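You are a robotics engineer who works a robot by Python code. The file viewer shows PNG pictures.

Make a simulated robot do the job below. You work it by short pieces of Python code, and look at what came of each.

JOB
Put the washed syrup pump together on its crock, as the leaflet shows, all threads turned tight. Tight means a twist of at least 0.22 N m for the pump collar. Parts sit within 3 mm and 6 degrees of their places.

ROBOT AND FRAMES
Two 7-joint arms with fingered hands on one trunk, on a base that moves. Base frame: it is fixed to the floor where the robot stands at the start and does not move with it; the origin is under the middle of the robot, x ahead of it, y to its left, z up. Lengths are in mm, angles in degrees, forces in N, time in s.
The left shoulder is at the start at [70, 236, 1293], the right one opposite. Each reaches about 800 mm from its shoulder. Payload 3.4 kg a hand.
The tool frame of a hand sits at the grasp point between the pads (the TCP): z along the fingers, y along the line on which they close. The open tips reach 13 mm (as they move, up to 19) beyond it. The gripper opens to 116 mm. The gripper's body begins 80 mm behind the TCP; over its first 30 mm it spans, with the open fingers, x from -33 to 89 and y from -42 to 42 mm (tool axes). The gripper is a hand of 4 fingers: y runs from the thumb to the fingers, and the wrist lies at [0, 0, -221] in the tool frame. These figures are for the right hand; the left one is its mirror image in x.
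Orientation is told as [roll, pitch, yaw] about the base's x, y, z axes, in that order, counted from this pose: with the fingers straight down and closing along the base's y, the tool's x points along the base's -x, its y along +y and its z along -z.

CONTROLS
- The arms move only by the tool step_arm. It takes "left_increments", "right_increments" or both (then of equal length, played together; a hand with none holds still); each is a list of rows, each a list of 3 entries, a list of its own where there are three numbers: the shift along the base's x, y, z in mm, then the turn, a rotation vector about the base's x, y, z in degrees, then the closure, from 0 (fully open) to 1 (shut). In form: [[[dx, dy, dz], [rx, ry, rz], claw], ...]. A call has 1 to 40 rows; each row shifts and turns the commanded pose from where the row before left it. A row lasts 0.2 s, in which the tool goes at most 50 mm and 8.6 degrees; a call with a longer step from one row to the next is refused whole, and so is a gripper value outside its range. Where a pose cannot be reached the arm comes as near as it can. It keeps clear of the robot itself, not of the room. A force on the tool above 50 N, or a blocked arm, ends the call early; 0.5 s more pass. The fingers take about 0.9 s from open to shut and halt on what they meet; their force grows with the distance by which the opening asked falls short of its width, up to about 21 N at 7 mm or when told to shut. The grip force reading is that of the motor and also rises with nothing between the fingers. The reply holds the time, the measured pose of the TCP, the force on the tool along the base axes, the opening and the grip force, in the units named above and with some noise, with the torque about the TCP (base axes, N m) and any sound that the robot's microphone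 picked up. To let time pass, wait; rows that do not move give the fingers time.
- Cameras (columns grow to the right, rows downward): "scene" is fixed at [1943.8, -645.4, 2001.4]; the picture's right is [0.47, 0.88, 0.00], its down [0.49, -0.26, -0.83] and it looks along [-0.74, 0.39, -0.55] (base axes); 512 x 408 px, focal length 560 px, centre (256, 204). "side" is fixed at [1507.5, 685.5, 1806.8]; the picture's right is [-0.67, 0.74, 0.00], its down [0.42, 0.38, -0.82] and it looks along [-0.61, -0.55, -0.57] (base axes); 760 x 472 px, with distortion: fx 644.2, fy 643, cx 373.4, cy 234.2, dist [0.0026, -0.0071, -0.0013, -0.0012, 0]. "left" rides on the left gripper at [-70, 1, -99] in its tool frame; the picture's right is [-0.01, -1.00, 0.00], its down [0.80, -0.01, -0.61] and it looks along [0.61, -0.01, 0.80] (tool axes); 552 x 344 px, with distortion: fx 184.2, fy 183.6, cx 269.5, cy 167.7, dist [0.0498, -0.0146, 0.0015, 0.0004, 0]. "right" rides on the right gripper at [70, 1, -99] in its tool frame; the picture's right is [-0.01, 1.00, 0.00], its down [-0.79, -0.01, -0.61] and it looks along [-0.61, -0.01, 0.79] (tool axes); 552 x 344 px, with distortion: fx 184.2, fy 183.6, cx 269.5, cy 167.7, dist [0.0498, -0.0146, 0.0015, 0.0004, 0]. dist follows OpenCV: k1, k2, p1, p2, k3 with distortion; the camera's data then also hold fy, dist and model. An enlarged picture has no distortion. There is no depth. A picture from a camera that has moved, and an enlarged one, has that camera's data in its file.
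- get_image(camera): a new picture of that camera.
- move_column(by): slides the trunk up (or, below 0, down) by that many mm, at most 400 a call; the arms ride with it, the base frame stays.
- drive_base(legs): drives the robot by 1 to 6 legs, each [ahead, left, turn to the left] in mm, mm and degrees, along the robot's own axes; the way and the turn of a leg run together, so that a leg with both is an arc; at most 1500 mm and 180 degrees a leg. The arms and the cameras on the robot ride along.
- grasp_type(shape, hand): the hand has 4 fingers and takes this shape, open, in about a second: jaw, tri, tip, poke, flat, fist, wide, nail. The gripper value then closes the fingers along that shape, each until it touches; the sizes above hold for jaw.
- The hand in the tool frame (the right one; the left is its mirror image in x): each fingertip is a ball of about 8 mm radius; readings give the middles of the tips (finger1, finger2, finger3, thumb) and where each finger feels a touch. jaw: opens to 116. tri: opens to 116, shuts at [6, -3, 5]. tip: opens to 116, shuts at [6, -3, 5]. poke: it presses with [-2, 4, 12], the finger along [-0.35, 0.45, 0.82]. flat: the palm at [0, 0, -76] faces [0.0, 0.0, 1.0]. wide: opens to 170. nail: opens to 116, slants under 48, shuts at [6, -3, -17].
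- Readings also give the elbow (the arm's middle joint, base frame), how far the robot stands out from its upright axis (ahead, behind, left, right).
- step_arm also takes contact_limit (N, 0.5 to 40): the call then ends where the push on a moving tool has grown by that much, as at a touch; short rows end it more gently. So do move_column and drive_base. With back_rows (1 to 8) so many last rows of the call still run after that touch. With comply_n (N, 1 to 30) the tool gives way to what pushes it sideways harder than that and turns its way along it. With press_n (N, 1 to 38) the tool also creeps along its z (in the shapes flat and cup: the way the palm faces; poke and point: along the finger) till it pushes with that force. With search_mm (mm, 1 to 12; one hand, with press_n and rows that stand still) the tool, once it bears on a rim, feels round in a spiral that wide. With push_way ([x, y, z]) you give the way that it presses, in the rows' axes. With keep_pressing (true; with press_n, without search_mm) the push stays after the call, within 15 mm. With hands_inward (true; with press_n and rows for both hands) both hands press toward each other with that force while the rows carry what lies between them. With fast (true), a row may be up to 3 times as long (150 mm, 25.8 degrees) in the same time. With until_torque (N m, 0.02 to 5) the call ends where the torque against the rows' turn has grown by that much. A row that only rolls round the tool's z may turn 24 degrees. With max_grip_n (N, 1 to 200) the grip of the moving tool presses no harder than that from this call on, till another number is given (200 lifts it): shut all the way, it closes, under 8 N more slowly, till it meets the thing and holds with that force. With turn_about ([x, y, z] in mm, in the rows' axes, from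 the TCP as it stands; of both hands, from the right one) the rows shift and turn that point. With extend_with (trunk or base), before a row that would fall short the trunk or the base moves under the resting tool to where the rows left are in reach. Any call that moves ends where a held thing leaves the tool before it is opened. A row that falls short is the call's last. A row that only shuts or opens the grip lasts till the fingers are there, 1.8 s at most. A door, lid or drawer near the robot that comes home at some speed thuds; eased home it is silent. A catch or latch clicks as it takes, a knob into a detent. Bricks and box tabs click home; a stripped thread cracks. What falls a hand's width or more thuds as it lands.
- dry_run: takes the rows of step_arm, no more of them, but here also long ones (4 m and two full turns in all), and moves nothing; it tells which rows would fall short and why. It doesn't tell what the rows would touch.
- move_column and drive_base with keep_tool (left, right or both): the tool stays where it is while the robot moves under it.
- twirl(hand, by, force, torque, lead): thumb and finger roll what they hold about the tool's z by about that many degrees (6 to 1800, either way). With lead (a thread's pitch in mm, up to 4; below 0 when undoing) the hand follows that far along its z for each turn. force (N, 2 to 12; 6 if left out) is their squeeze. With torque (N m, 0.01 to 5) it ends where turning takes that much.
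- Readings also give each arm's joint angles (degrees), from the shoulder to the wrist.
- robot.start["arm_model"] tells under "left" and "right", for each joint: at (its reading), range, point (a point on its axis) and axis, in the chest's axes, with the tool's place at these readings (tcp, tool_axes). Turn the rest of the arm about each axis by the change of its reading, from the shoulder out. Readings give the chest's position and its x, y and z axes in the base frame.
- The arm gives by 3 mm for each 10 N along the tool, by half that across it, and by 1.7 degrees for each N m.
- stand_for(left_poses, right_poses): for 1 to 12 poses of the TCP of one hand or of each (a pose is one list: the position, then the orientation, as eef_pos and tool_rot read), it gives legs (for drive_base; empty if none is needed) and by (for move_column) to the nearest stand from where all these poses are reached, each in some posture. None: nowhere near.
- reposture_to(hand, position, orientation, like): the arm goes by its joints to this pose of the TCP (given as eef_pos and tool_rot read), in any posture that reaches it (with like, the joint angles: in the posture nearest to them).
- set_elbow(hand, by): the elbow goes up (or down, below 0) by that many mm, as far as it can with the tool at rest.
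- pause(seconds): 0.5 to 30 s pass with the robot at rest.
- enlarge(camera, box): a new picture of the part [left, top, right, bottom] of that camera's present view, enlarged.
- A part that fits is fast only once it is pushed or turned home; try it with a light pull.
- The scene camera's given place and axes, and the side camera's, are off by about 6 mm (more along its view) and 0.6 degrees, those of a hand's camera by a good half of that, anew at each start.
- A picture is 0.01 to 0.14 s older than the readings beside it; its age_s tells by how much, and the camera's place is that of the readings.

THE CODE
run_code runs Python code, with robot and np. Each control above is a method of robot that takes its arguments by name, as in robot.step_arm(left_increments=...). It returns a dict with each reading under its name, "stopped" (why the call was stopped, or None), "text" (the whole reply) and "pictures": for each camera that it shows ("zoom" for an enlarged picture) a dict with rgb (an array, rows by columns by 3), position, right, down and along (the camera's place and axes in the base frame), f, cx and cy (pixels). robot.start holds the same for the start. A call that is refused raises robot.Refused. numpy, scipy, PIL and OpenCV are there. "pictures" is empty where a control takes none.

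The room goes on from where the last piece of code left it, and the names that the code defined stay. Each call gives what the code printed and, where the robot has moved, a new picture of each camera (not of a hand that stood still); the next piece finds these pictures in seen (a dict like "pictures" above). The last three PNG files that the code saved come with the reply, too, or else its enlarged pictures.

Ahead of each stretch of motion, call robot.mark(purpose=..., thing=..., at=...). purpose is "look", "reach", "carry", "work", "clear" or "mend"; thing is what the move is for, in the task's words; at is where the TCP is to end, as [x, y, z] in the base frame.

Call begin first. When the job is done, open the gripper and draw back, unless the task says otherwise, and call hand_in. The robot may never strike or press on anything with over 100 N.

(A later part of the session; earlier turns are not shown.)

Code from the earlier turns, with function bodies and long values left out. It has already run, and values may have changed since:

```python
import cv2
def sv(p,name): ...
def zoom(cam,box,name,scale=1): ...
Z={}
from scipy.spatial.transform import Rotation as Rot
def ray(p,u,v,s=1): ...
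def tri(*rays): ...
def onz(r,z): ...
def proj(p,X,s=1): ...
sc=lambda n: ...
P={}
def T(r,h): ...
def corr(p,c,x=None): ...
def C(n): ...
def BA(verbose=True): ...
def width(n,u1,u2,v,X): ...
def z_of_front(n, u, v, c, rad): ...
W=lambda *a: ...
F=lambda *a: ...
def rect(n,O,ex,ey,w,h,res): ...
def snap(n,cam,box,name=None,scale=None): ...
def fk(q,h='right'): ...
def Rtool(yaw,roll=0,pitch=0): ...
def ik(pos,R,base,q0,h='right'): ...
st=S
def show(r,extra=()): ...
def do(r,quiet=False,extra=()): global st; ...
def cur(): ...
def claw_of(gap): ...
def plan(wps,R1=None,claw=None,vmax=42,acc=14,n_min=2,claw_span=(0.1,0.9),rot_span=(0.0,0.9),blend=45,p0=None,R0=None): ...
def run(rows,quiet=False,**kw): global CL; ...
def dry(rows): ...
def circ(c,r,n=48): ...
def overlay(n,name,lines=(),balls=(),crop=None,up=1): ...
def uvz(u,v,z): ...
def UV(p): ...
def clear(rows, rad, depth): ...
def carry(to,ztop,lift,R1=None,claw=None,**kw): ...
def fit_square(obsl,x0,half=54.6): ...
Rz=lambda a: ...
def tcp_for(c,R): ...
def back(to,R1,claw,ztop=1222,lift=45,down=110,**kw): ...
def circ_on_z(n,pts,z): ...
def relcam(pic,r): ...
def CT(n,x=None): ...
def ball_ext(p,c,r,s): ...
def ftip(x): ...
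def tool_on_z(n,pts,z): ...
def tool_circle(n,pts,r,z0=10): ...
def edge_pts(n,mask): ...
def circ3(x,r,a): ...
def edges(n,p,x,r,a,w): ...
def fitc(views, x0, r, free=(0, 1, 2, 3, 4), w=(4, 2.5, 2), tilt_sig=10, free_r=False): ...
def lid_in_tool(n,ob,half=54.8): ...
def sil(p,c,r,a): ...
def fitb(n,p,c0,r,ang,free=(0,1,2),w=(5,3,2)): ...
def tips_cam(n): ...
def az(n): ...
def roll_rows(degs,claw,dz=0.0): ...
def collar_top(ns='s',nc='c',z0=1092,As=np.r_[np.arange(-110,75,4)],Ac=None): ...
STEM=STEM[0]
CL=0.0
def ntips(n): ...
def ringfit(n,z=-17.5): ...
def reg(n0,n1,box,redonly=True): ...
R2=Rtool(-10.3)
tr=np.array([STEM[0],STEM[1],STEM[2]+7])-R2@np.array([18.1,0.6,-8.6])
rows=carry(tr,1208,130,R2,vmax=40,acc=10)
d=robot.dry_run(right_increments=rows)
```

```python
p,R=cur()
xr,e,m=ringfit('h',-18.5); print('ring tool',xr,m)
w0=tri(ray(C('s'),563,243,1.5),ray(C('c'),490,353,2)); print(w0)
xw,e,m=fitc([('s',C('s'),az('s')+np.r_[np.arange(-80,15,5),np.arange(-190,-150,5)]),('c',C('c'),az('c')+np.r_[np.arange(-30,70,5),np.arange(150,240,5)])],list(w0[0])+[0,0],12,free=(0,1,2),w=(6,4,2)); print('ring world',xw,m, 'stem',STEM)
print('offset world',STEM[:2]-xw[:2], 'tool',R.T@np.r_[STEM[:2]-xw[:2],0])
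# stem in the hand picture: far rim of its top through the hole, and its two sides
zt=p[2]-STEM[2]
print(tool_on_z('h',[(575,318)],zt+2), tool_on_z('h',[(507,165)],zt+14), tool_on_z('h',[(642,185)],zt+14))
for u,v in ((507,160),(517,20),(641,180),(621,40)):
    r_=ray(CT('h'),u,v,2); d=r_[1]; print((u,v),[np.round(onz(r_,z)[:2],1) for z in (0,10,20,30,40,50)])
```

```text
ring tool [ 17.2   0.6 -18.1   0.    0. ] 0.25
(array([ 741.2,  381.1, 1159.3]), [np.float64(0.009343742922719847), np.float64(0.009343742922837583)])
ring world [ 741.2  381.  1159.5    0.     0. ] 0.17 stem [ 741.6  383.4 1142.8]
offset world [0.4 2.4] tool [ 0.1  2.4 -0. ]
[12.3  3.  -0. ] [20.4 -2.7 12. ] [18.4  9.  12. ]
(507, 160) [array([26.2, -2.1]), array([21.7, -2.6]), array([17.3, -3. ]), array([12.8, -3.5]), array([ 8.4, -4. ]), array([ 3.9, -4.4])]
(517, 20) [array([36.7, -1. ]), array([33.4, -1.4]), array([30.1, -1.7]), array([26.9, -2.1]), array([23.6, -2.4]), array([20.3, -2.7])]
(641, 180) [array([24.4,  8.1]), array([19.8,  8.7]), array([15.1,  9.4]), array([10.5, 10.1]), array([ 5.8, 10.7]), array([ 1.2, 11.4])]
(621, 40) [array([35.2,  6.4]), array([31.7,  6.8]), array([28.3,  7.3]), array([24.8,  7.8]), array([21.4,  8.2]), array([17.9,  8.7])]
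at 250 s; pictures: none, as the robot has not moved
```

```python
sh=R@np.array([0.4,2.4,0])
dz=[0.5,1.5,2.5,3,3,3,4,5,5,5,5,5,5,4,3,3,2,2,1.5,1.5]
print(p[2]-sum(dz))
fr=[.5,.4,.1]+[0]*30
rows=[[[sh[0]*fr[i],sh[1]*fr[i],-z],[0,0,0],CL] for i,z in enumerate(dz)]
run(rows,contact_limit=2.0)
snap('h','right',[200,90,340,260],'a.png'); snap('s','side',[515,295,585,360],'b.png'); snap('c','scene',[345,150,380,190],'c.png')
```

```text
1076.3
stopped: stopped in row 20 (right hand): the force on the tool changed by as much as was asked; the commanded pose now lies on the row's line, as far along as the tool got
   time: 254.5
   right_eef_pos: [759.5, 380.1, 1078.9]
   right_tool_rot: [-0.1, -0.2, -10.3]
   right_contact_force: [-0.7, 0.0, -0.3]
   right_moment: [0.0, 0.01, 0.01]
   right_finger_gap: 18.3
   right_grasp_force: 5.5
   right_fingertips: [[19.2, 17.8, -18.8], [-19.2, 13.8, -19.7], [-19.1, -13.9, -19.8], [19.2, -16.3, -18.2]]
   right_touch: [[18.2, 11.6, -17.9], -, -, [18.0, -10.6, -18.8]]
   right joints allow a turn about the tool's z of: [190.0, -150.0]
   stopped in row 20 (right hand): the force on the tool changed by as much as was asked; the commanded pose now lies on the row's line, as far along as the tool got
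at 255 s; pictures: scene, right, side, a.png, b.png, c.png
```

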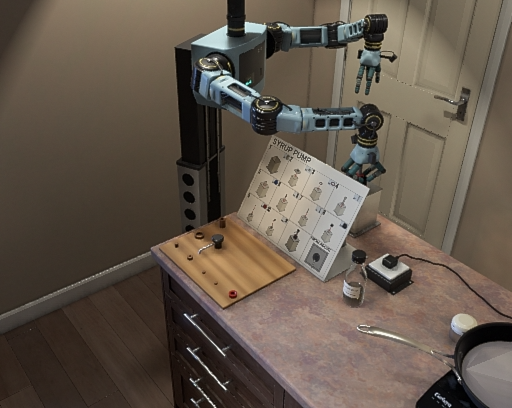

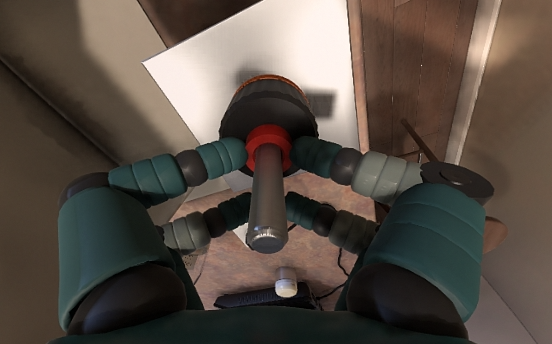

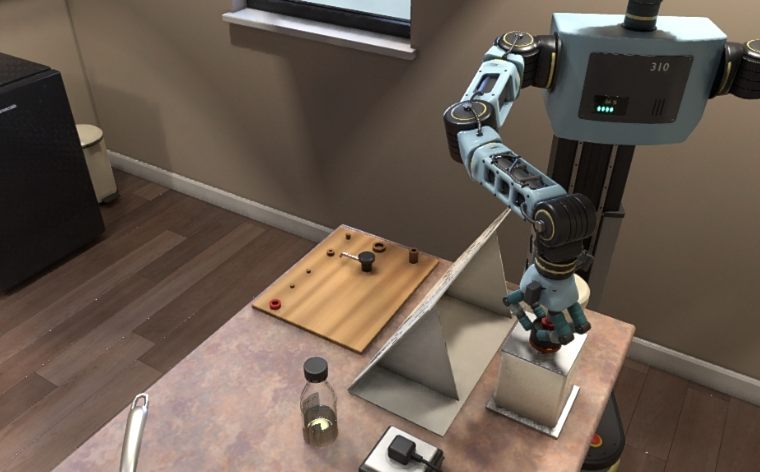

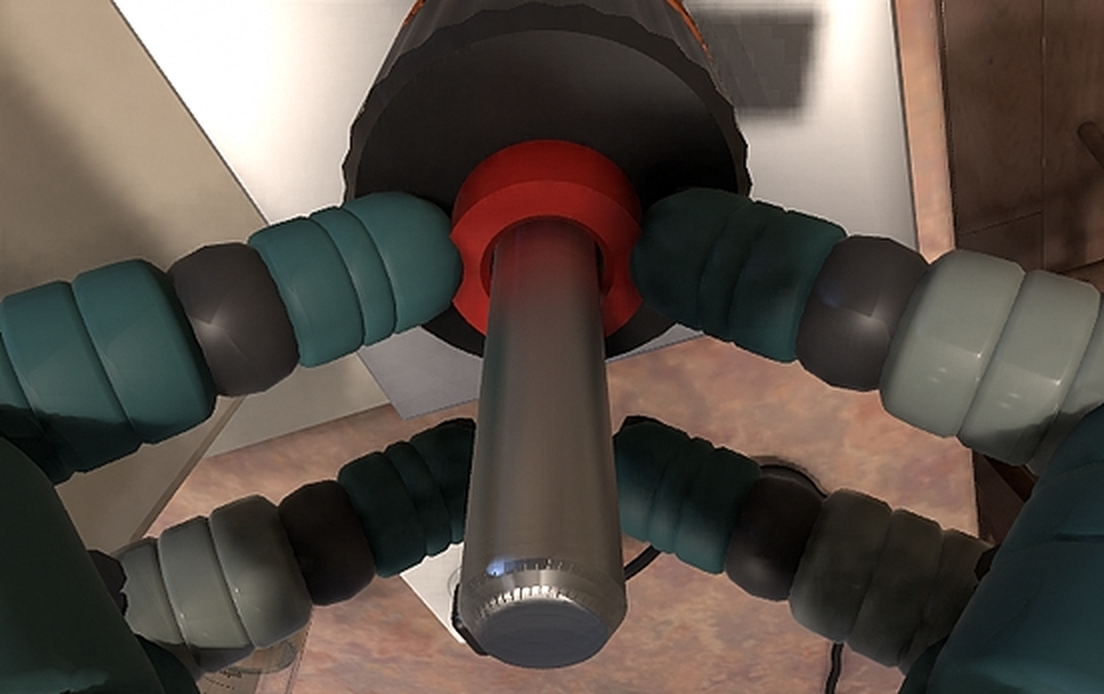

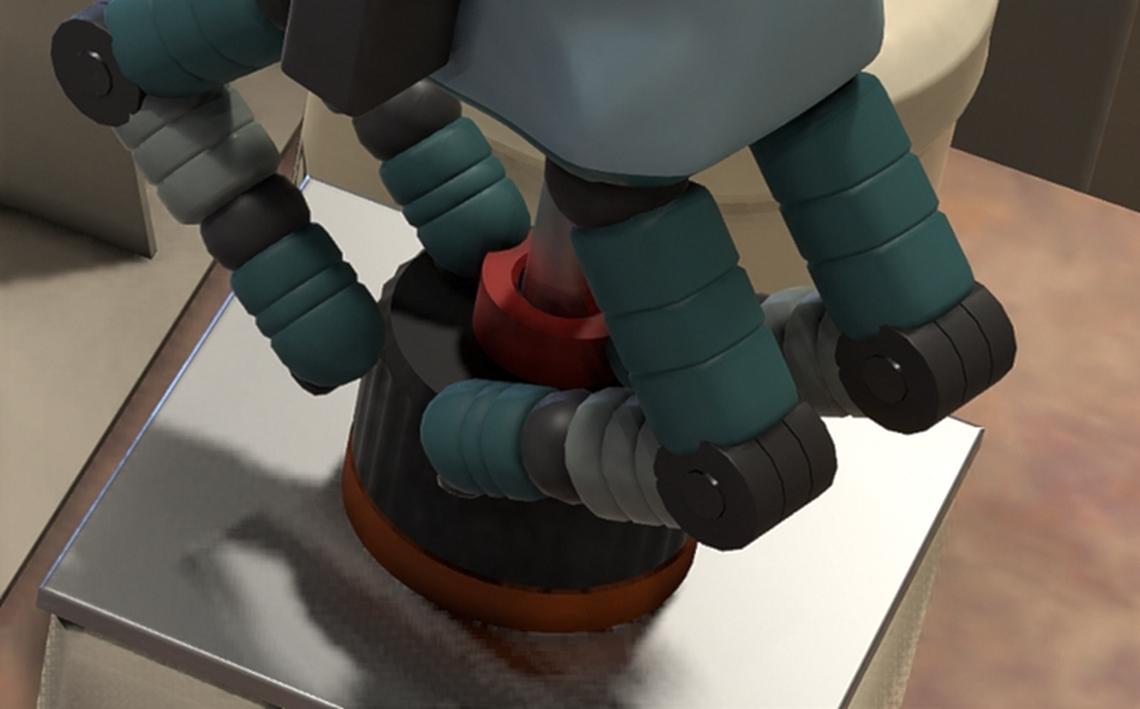

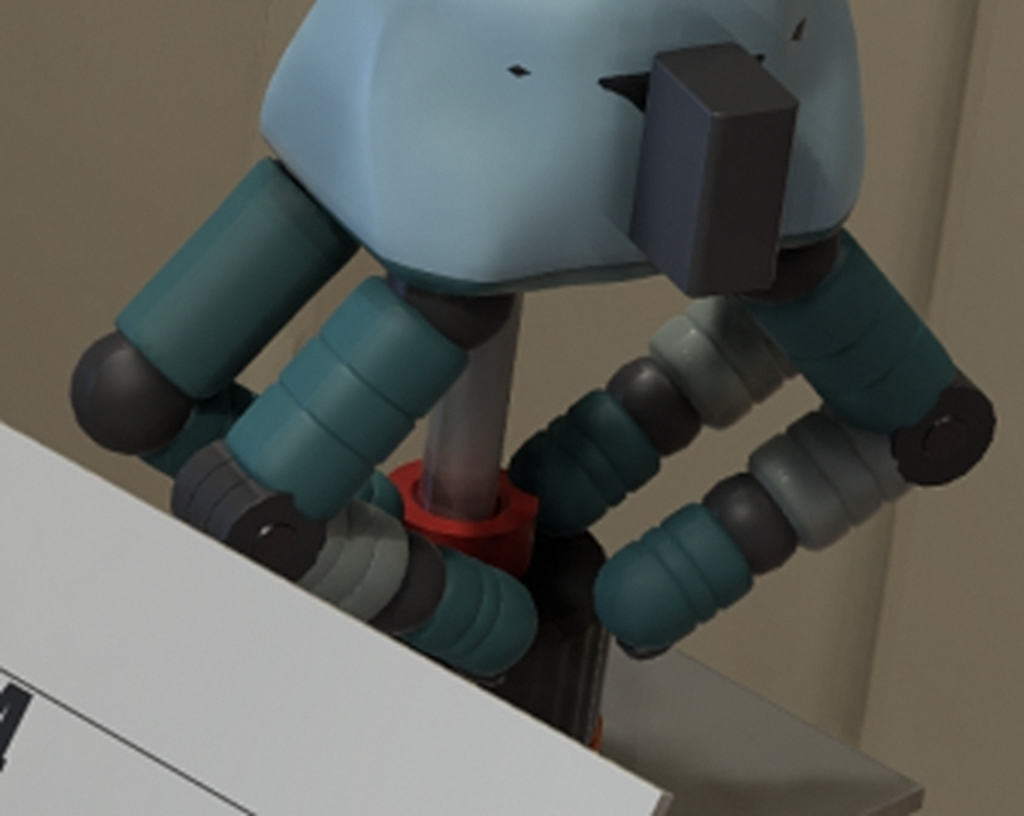

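```python
snap('s','side',[255,285,295,320],'b.png'); snap('c','scene',[218,280,248,308],'c.png')
xw,e,m=fitc([('s',C('s'),np.arange(0,360,8)),('c',C('c'),np.arange(0,360,8))],list(P['red2'])+[0,0],12,free=(0,1,2),w=(8,4,2)); print(xw,m); P['red2']=xw[:3]
R3=Rtool(-169)
g=P['red2']-R3@np.array([18.9,0,0]); g[2]=913; print(g)
rel=[[[0,0,1],[0,0,0],claw_of(26)],[[0,0,2],[0,0,0],claw_of(35)]]
CL0=CL; CL=claw_of(35)
for D in (80,100,120,140):
    t=g+[0,0,22+D]
    rows=rel+back(t-[0,0,3],R3,claw_of(35),ztop=1208,down=40,rot_span=(0.11,0.95))
    d=robot.dry_run(right_increments=rows+[[[0,0,-24],[0,0,0],CL]]); print(D,len(rows),d['text'][:400],clear(rows,76,-8))
CL=CL0
```

```text
[ 888.5 -137.3  931.2    0.     0. ] 0.2
[ 869.9 -140.9  913. ]
80 28 every row is in reach
right fingertips at the last pose, as now bent (base frame): [[891.0, -155.0, 1008.0], [853.0, -158.0, 1010.0], [848.0, -131.0, 1010.0], [884.0, -120.0, 1008.0]] 34.3
100 28 every row is in reach
right fingertips at the last pose, as now bent (base frame): [[891.0, -155.0, 1028.0], [853.0, -158.0, 1030.0], [847.0, -131.0, 1030.0], [884.0, -120.0, 1028.0]] 35.5
120 28 every row is in reach
right fingertips at the last pose, as now bent (base frame): [[891.0, -154.0, 1048.0], [853.0, -158.0, 1050.0], [848.0, -130.0, 1050.0], [884.0, -120.0, 1048.0]] 36.7
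140 28 every row is in reach
right fingertips at the last pose, as now bent (base frame): [[890.0, -155.0, 1068.0], [852.0, -158.0, 1070.0], [847.0, -131.0, 1070.0], [884.0, -121.0, 1068.0]] 38.1
at 255 s; pictures: scene, side, b.png, c.png
```

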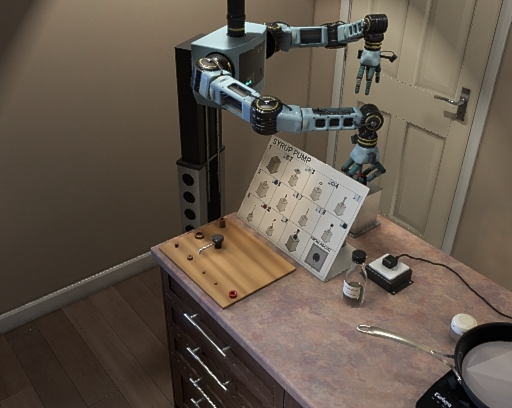

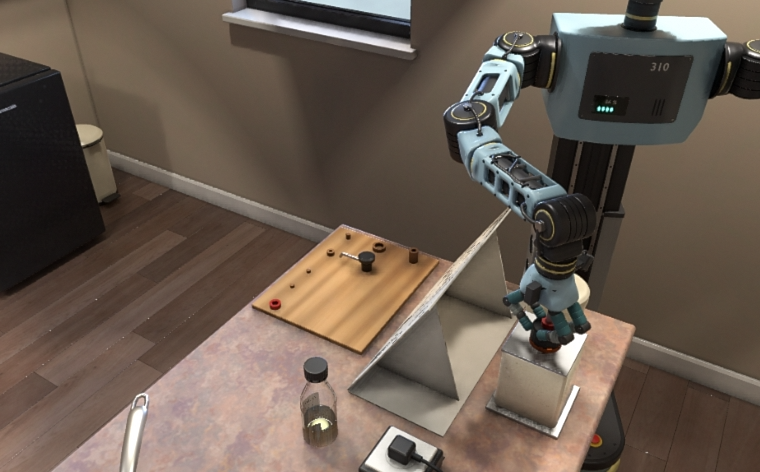

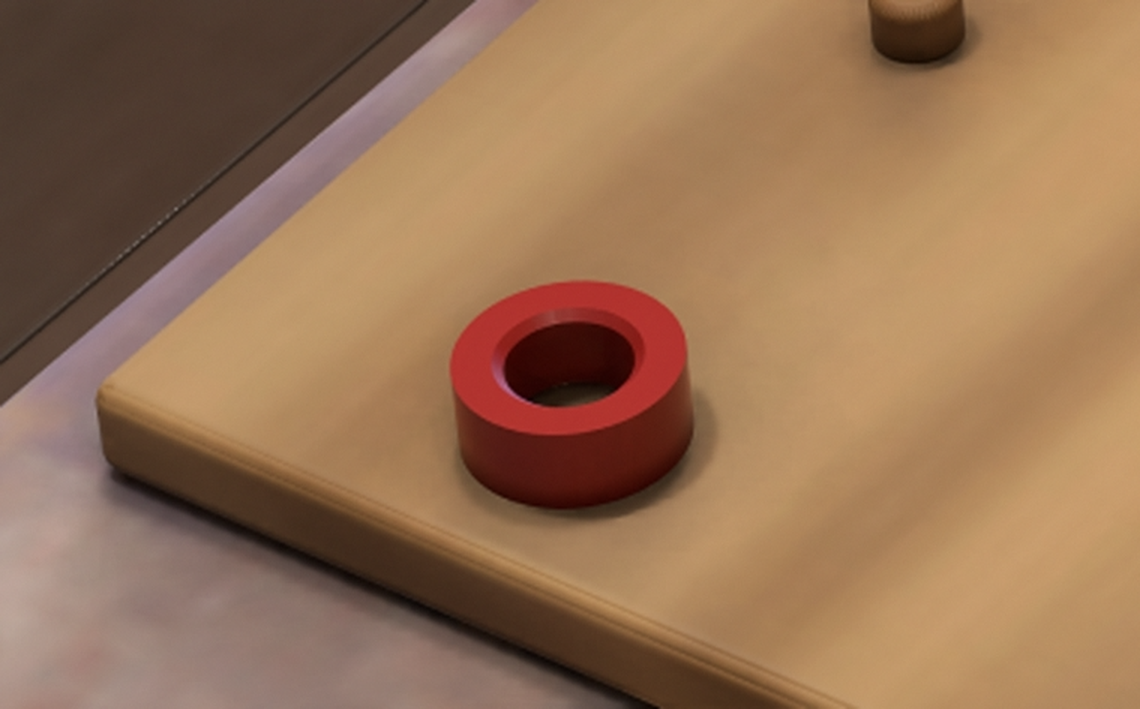

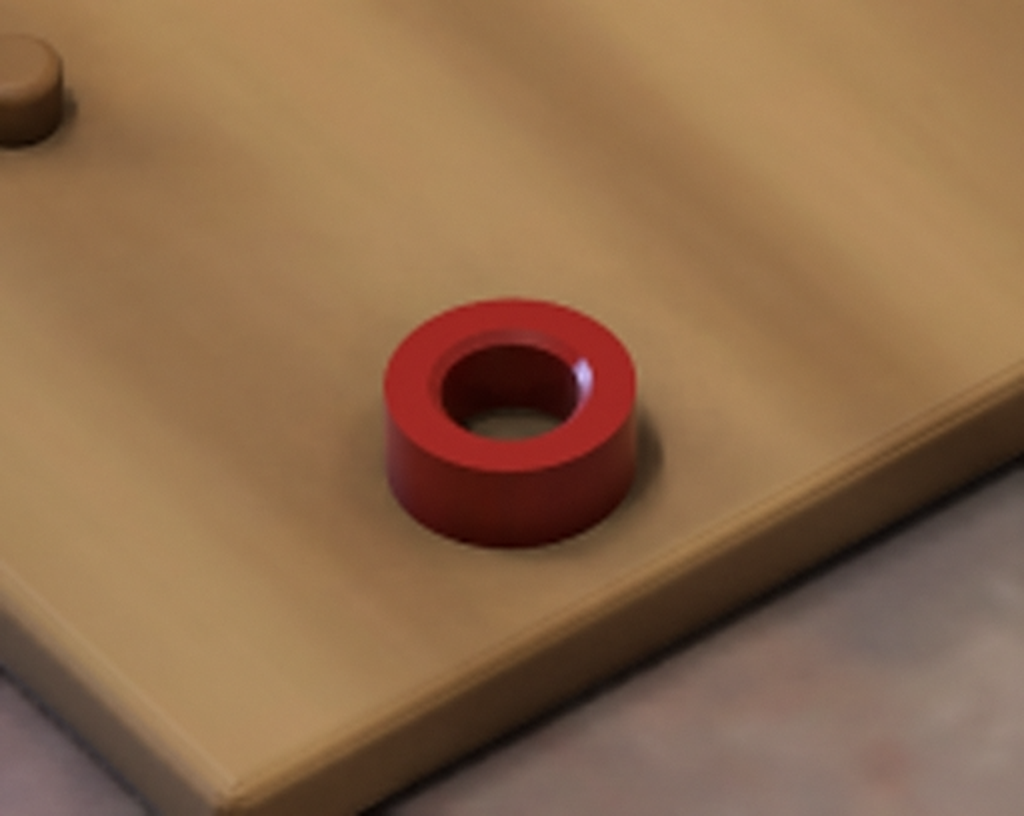

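```python
D=100
CL0=CL; CL=claw_of(35)
rows=rel+back(g+[0,0,22+D-3],R3,claw_of(35),ztop=1208,down=40,rot_span=(0.11,0.95)); CL=CL0
robot.mark(purpose='reach',thing='second red ring',at=[float(x) for x in g])
run(rows); print(st['right_joint angles'],st['right_elbow'],st['chest position'])
if not st['stopped']:
    do(robot.move_column(by=-D)); print(st['right_joint angles'],st['right_elbow'],st['chest position'])
snap('h','right',[210,80,330,180],'a.png'); snap('s','side',[240,260,310,320],'b.png'); snap('s2','side',[515,285,595,365],'c.png')
```

```text
stopped: None
   time: 261.8
   right_eef_pos: [867.4, -139.3, 1033.0]
   right_tool_rot: [0.5, -0.2, -168.8]
   right_contact_force: [0.4, 0.6, 1.0]
   right_moment: [-0.03, -0.04, 0.0]
   right_finger_gap: 33.4
   right_grasp_force: 0.0
   right_fingertips: [[18.9, 24.8, -16.4], [-19.3, 24.4, -16.8], [-19.2, -25.8, -17.3], [19.1, -24.5, -17.1]]
   right joints allow a turn about the tool's z of: [90.0, -250.0]
[64.3, 74.7, -71.9, 41.9, 90.2, -80.5, 80.5] [567.1, -119.8, 1306.6] [150.7, 188.7, 1341.5]
stopped: None
   time: 263.8
   right_eef_pos: [866.9, -138.9, 935.2]
   right_tool_rot: [0.5, -0.2, -168.9]
   right_contact_force: [0.5, -0.1, 0.4]
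   right_moment: [-0.01, 0.0, 0.0]
   right_finger_gap: 33.4
   right_grasp_force: 0.1
   right_fingertips: [[18.9, 24.8, -16.4], [-19.3, 24.4, -16.8], [-19.2, -25.8, -17.3], [19.1, -24.5, -17.1]]
[62.8, 74.5, -69.7, 42.0, 89.4, -80.7, 80.6] [563.7, -118.0, 1203.6] [151.1, 189.5, 1241.8]
at 264 s; pictures: scene, right, left, side, a.png, b.png, c.png
```

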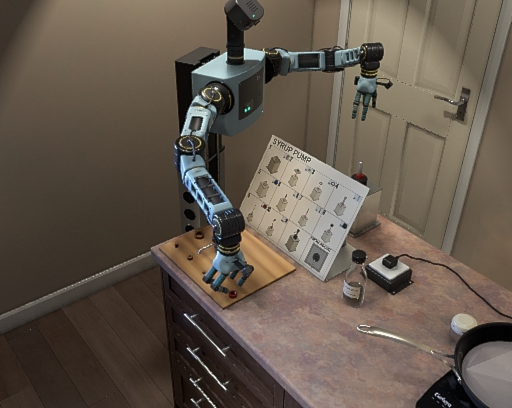

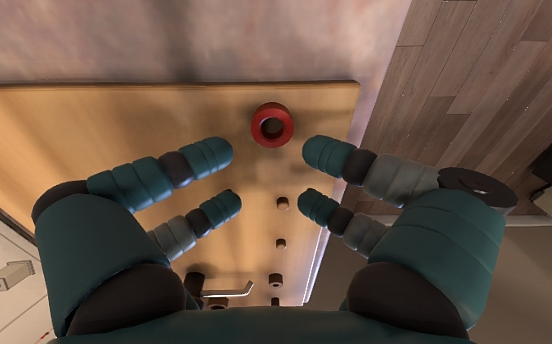

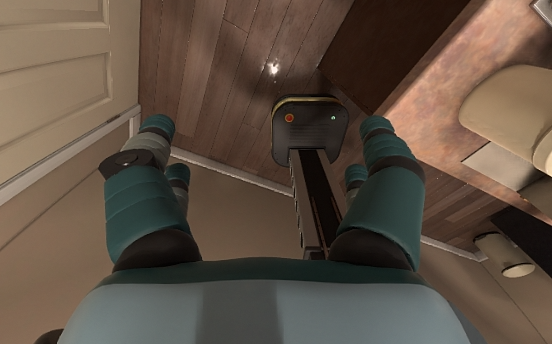

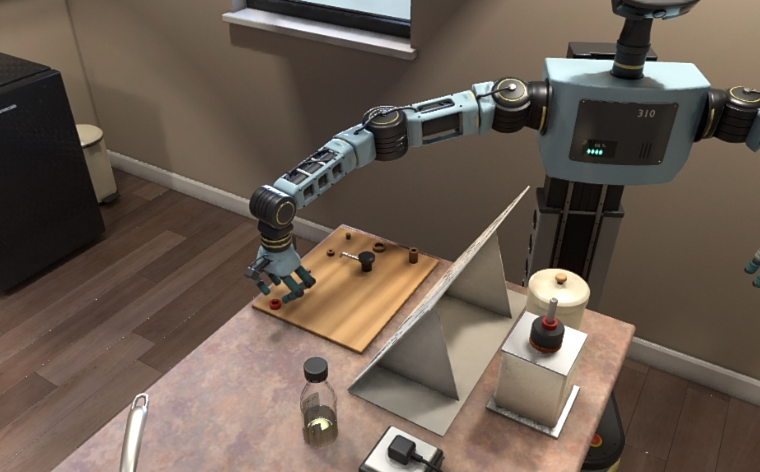

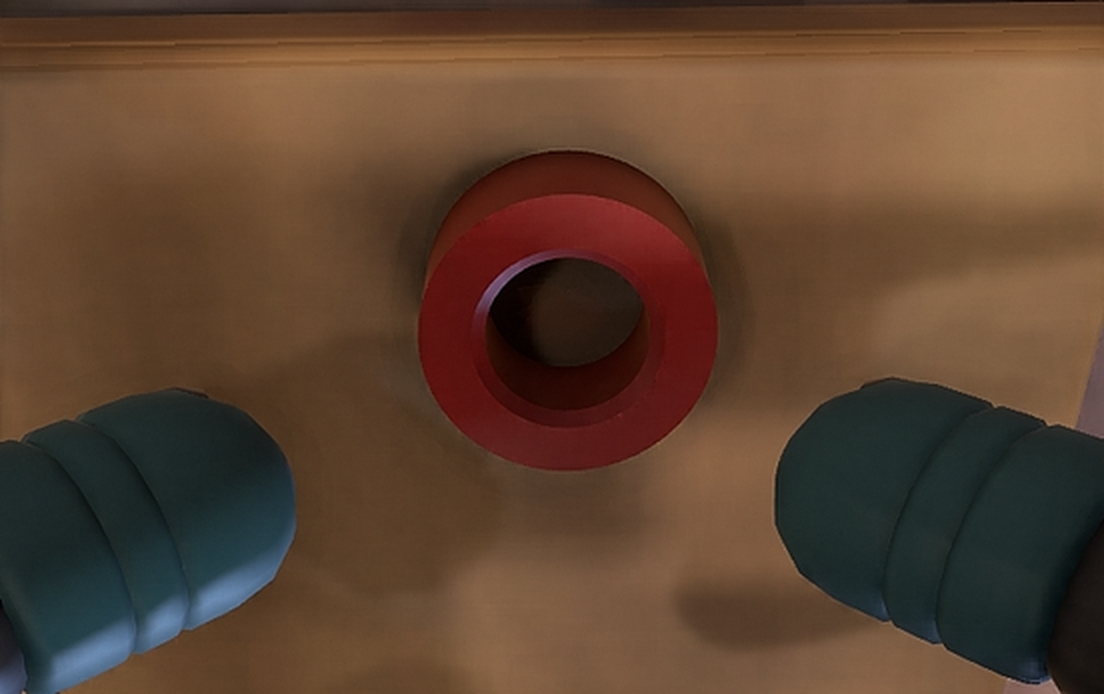

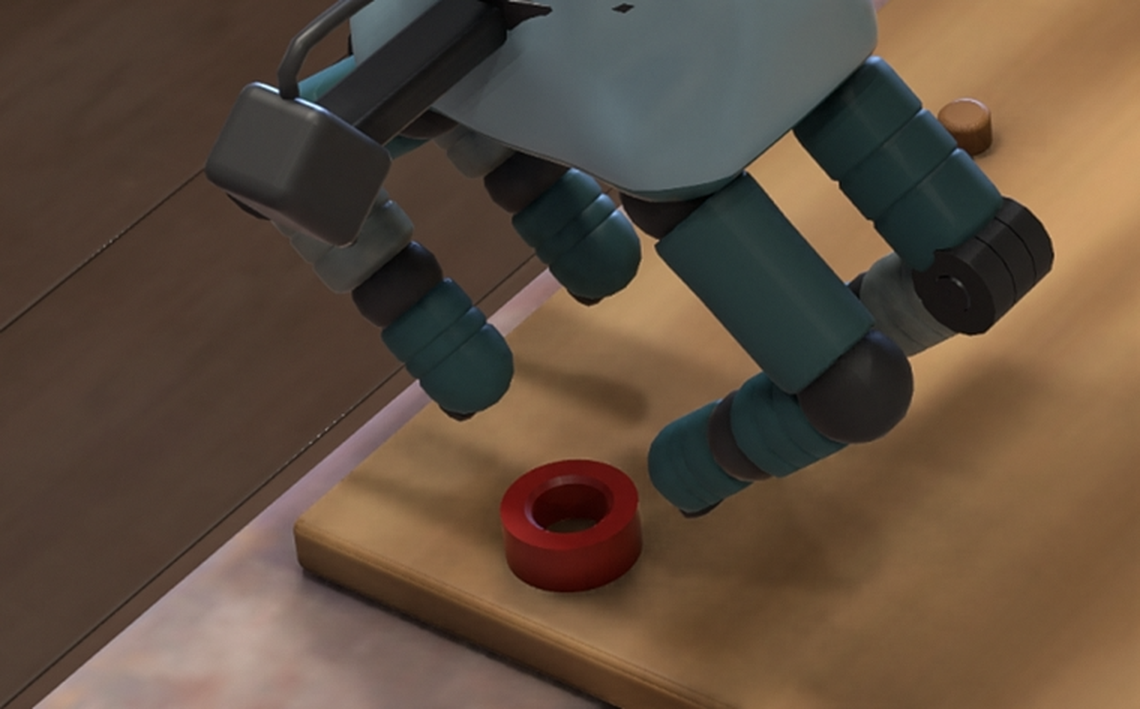

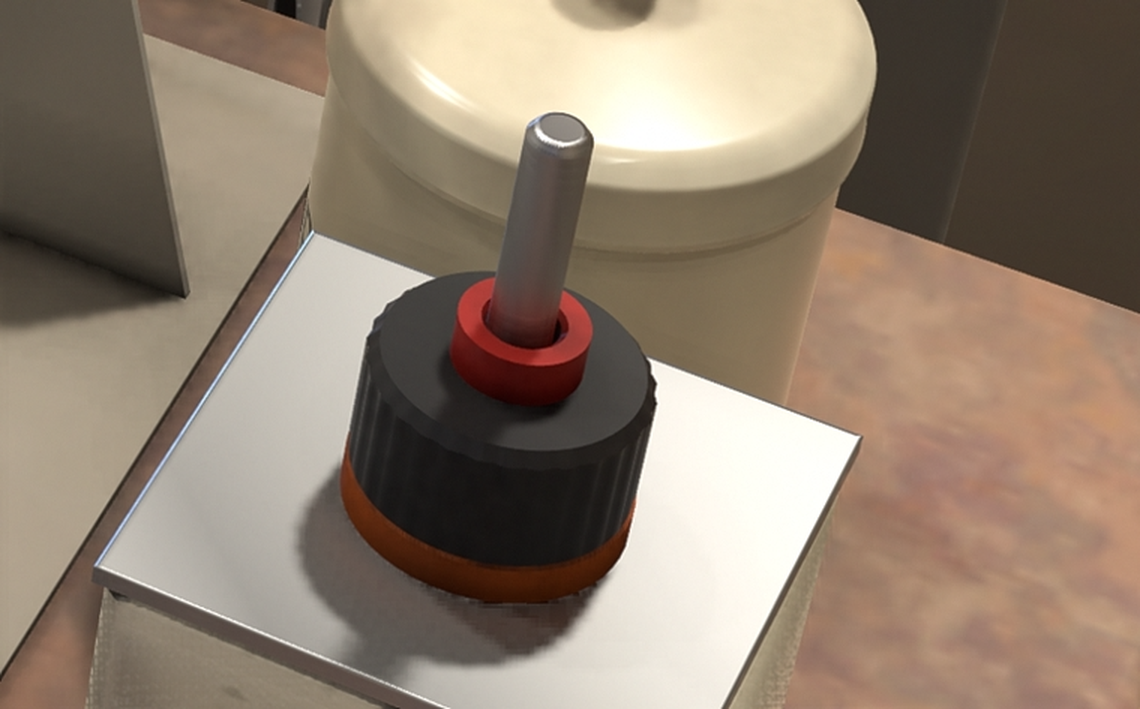

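```python
p,R=cur()
x0=list(tool_on_z('h',[(568,332)],p[2]-931.2))+[0,0]
x,e,m=fitc([('h',CT('h'),np.arange(0,360,6))],x0,12,free=(0,1,2),w=(8,4,2)); print(x0,x,m, ntips('h'))
ring=p+R@x[:3]; print(ring)
g=ring-R3@np.array([18.9,0.1,0]); g[2]=p[2]+ (-x[2]) -(-16.8)*-1 ; print(g)
zt=ring[2]-16.8   # TCP height at first touch
rv=Rot.from_matrix(R3@R.T).as_rotvec(degrees=True); sh=g-p
tot=p[2]-zt; dz=[3,4,4,4]+[ (tot-15)/3 ]*3+[1,1,1,1]; print(tot,dz,sh,rv)
fr=[.3,.4,.3]+[0]*20
rows=[[[sh[0]*fr[i],sh[1]*fr[i],-z],(rv*fr[i]).tolist(),CL] for i,z in enumerate(dz)]
run(rows,contact_limit=1.5)
snap('h','right',[210,100,330,200],'a.png'); snap('s','side',[250,275,300,320],'b.png')
x,e,m=fitc([('h',CT('h'),np.arange(0,360,6))],[19,0,-17,0,0],12,free=(0,1,2),w=(25,12,6,3,2)); print(x,m,ntips('h'))
```

```text
[np.float64(21.370741033113966), np.float64(2.4997820860576714), np.float64(4.0), 0, 0] [20.8  2.4  3.3  0.   0. ] 0.13 (array([ 18.8,  24.6, -17. ]), array([ 18.7, -24.7, -17. ]), 0.37, 0.45)
[ 887.8 -137.3  931.8]
[ 869.2 -140.8  915.1]
20.154745787629167 [3, 4, 4, 4, np.float64(1.7182485958763891), np.float64(1.7182485958763891), np.float64(1.7182485958763891), 1, 1, 1, 1] [  2.3  -1.9 -20.1] [ 0.5 -0.1 -0.1]
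stopped: stopped in row 9 (right hand): the force on the tool changed by as much as was asked; the commanded pose now lies on the row's line, as far along as the tool got
   time: 266.1
   right_eef_pos: [870.8, -143.4, 914.0]
   right_tool_rot: [0.0, 0.0, -168.8]
   right_contact_force: [0.6, 1.0, 0.5]
   right_moment: [-0.02, 0.03, 0.04]
   right_finger_gap: 33.4
   right_grasp_force: 0.0
   right_fingertips: [[18.9, 24.8, -16.4], [-19.3, 24.4, -16.8], [-19.2, -25.8, -17.3], [19.1, -24.5, -17.1]]
   right_touch: [-, [-18.9, 23.7, -7.7], -, -]
   right joints allow a turn about the tool's z of: [90.0, -250.0]
   stopped in row 9 (right hand): the force on the tool changed by as much as was asked; the commanded pose now lies on the row's line, as far along as the tool got
[ 19.   -0.9 -17.    0.    0. ] 0.1 (array([ 18.8,  24.6, -17. ]), array([ 18.7, -24.7, -17. ]), 0.36, 0.58)
at 266 s; pictures: scene, right, side, a.png, b.png
```

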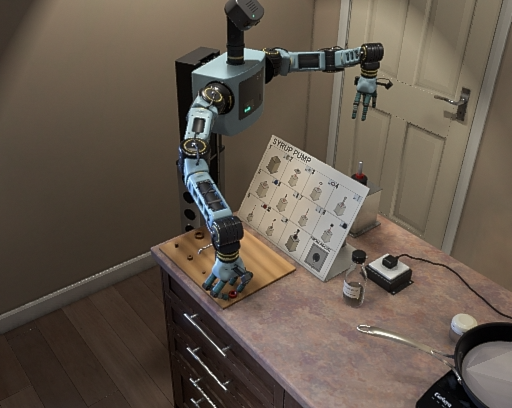

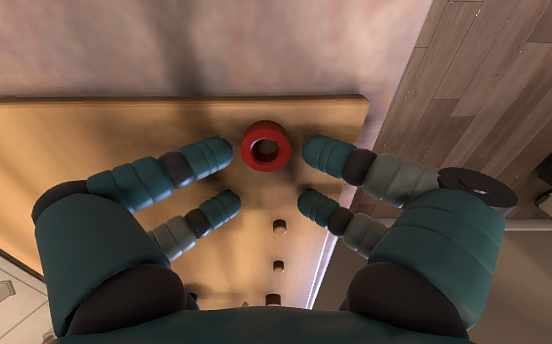

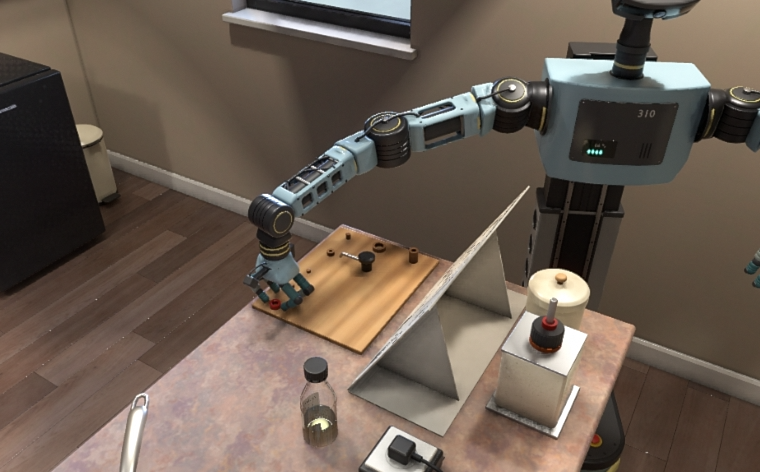

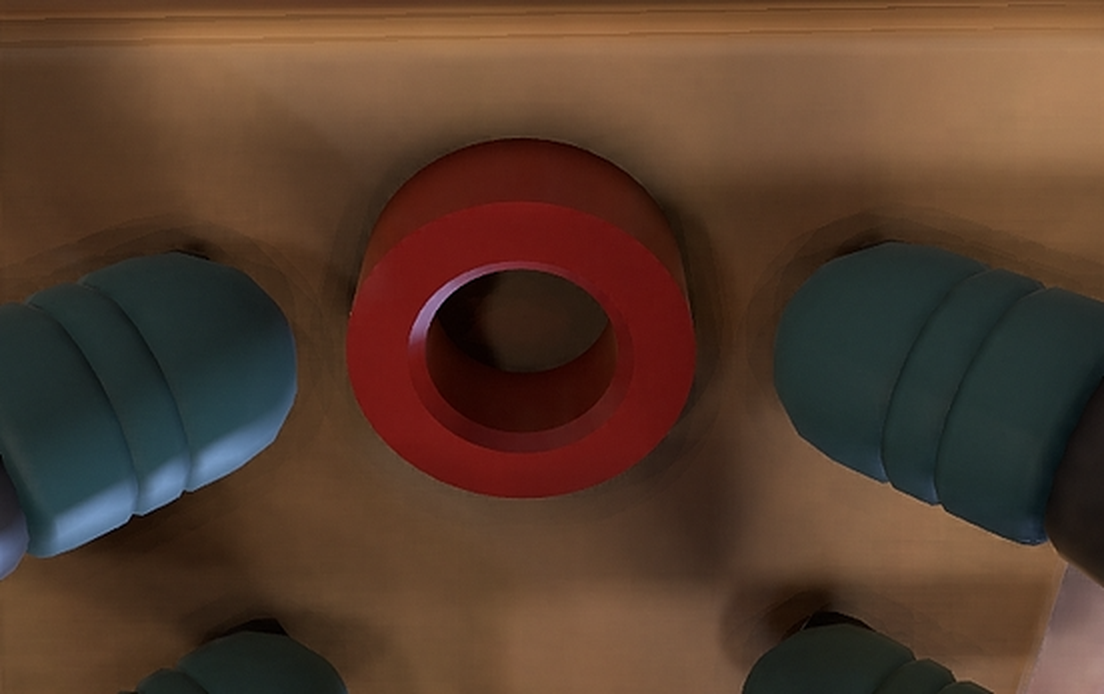

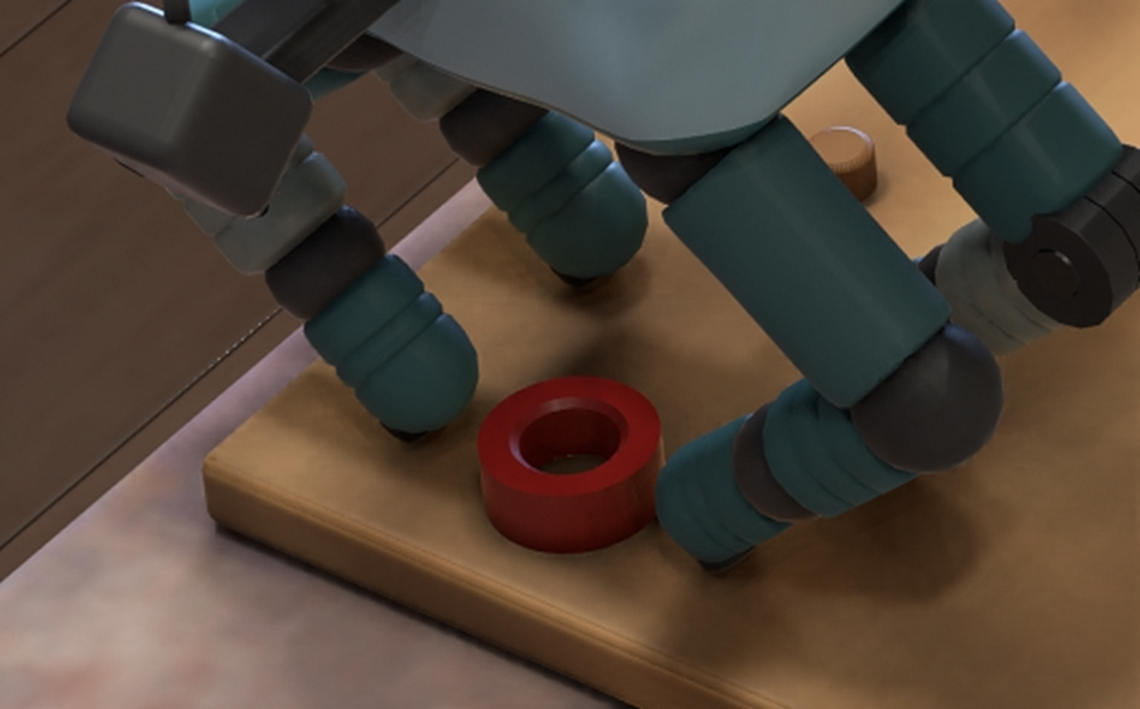

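```python
p,R=cur(); sh=R@np.array([0,-0.7,0])
run([[[sh[0],sh[1],0],[0,0,0],CL],[[0,0,0],[0,0,0],CL],[[0,0,0],[0,0,0],CL]],press_n=4.5,quiet=True)
print(st['right_contact_force'],st['right_touch'])
run([[[0,0,0],[0,0,0],claw_of(16)]]*3,press_n=4.5,max_grip_n=5)
snap('h','right',[210,100,330,200],'a.png'); snap('s','side',[250,275,300,320],'b.png')
print(ringfit('h',-18.5),ntips('h'))
```

```text
[2.7, -2.1, 6.7] [None, [-20.0, 24.6, -8.2], [-19.9, -22.5, -7.4], [16.0, -23.1, -7.9]]
stopped: None
   time: 268.6
   right_eef_pos: [872.3, -142.6, 913.7]
   right_tool_rot: [-0.4, 0.4, -168.9]
   right_contact_force: [-0.8, 1.8, 0.8]
   right_mean force: [-0.07, -0.42, 3.83]
   right_moment: [-0.02, -0.03, 0.04]
   right_finger_gap: 19.7
   right_grasp_force: 4.8
   right_fingertips: [[18.8, 17.1, -18.0], [-19.0, 16.4, -18.7], [-19.8, -15.5, -18.5], [18.5, -17.9, -17.9]]
   right_touch: [[19.2, 11.9, -18.5], -, -, [17.4, -12.6, -16.1]]
   right joints allow a turn about the tool's z of: [90.0, -250.0]
(array([ 18.8,  -0.1, -18.2,   0. ,   0. ]), 12.0, 0.07) (array([ 18.4,  17.8, -17. ]), array([ 18.4, -18. , -17. ]), 0.67, 0.56)
at 269 s; pictures: scene, right, side, a.png, b.png
```

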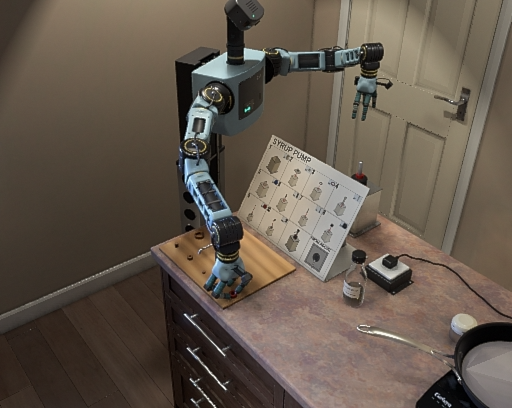

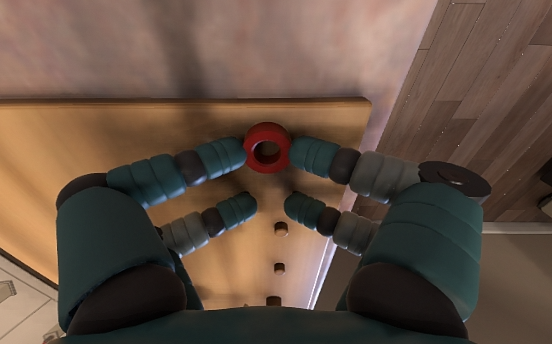

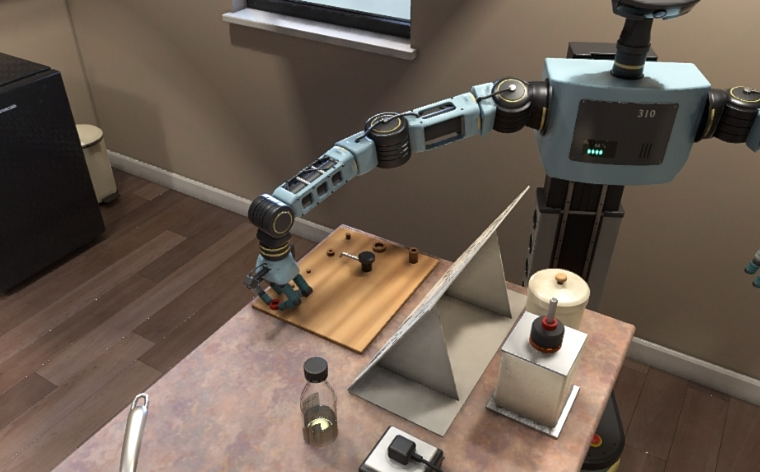

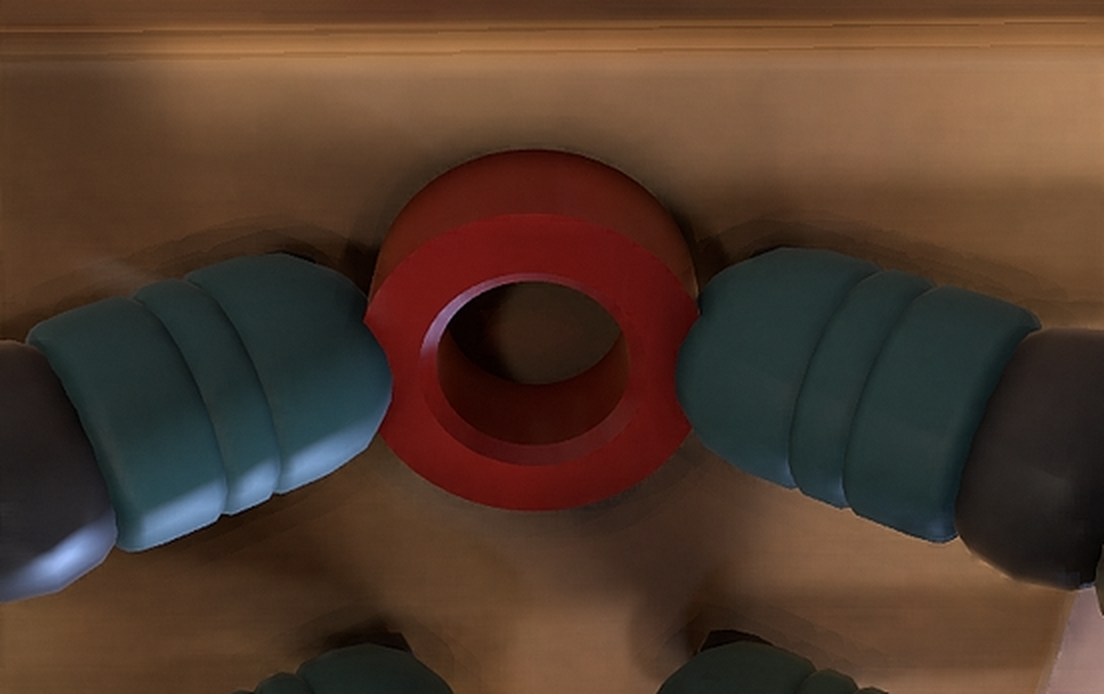

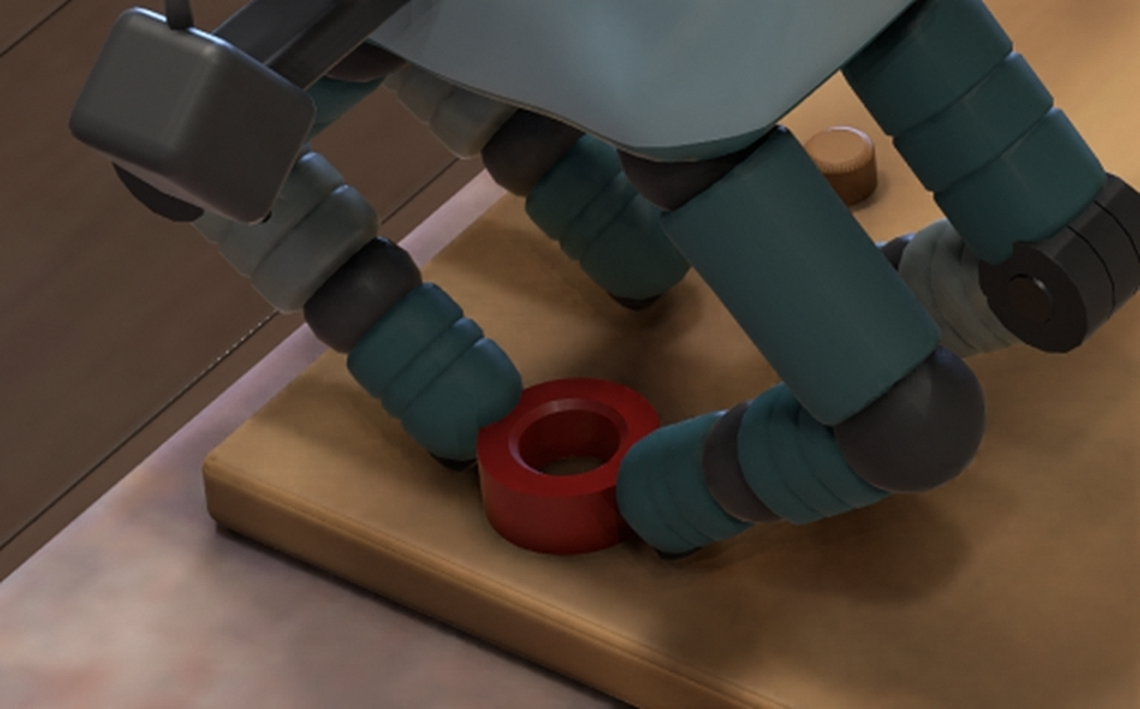

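```python
run([[[0,0,0],[0.5,-0.3,0],CL]]+[[[0,0,0],[0,0,0],CL]]*4,press_n=8)
snap('h1','right',[210,100,330,200],'a.png')
print(ringfit('h1',-18.5),ntips('h1'))
print('ring',reg('h','h1',(440,130,650,540)),'thumb',reg('h','h1',(100,230,350,560)),'finger',reg('h','h1',(740,220,1000,550)))
```

```text
stopped: None
   time: 269.9
   right_eef_pos: [870.9, -141.1, 913.1]
   right_tool_rot: [-0.8, 0.8, -168.8]
   right_contact_force: [1.3, -0.1, 6.6]
   right_mean force: [1.38, 0.51, 6.01]
   right_moment: [0.01, -0.06, -0.03]
   right_finger_gap: 19.7
   right_grasp_force: 5.3
   right_fingertips: [[18.8, 17.1, -18.0], [-19.0, 16.4, -18.7], [-19.8, -15.5, -18.5], [18.5, -17.9, -17.9]]
   right_touch: [[16.3, 13.4, -14.9], -, -, [16.7, -13.4, -13.3]]
   right joints allow a turn about the tool's z of: [90.0, -250.0]
(array([ 18.9,  -0. , -18.7,   0. ,   0. ]), 12.0, 0.15) (array([ 18.3,  17.7, -17. ]), array([ 18.3, -17.8, -17. ]), 0.65, 0.56)
ring (array([0.9, 2.3], dtype=float32), 0.9898) thumb (array([2.1, 1.3], dtype=float32), 0.999) finger (array([0. , 2.2], dtype=float32), 0.9987)
at 270 s; pictures: scene, side, a.png
```

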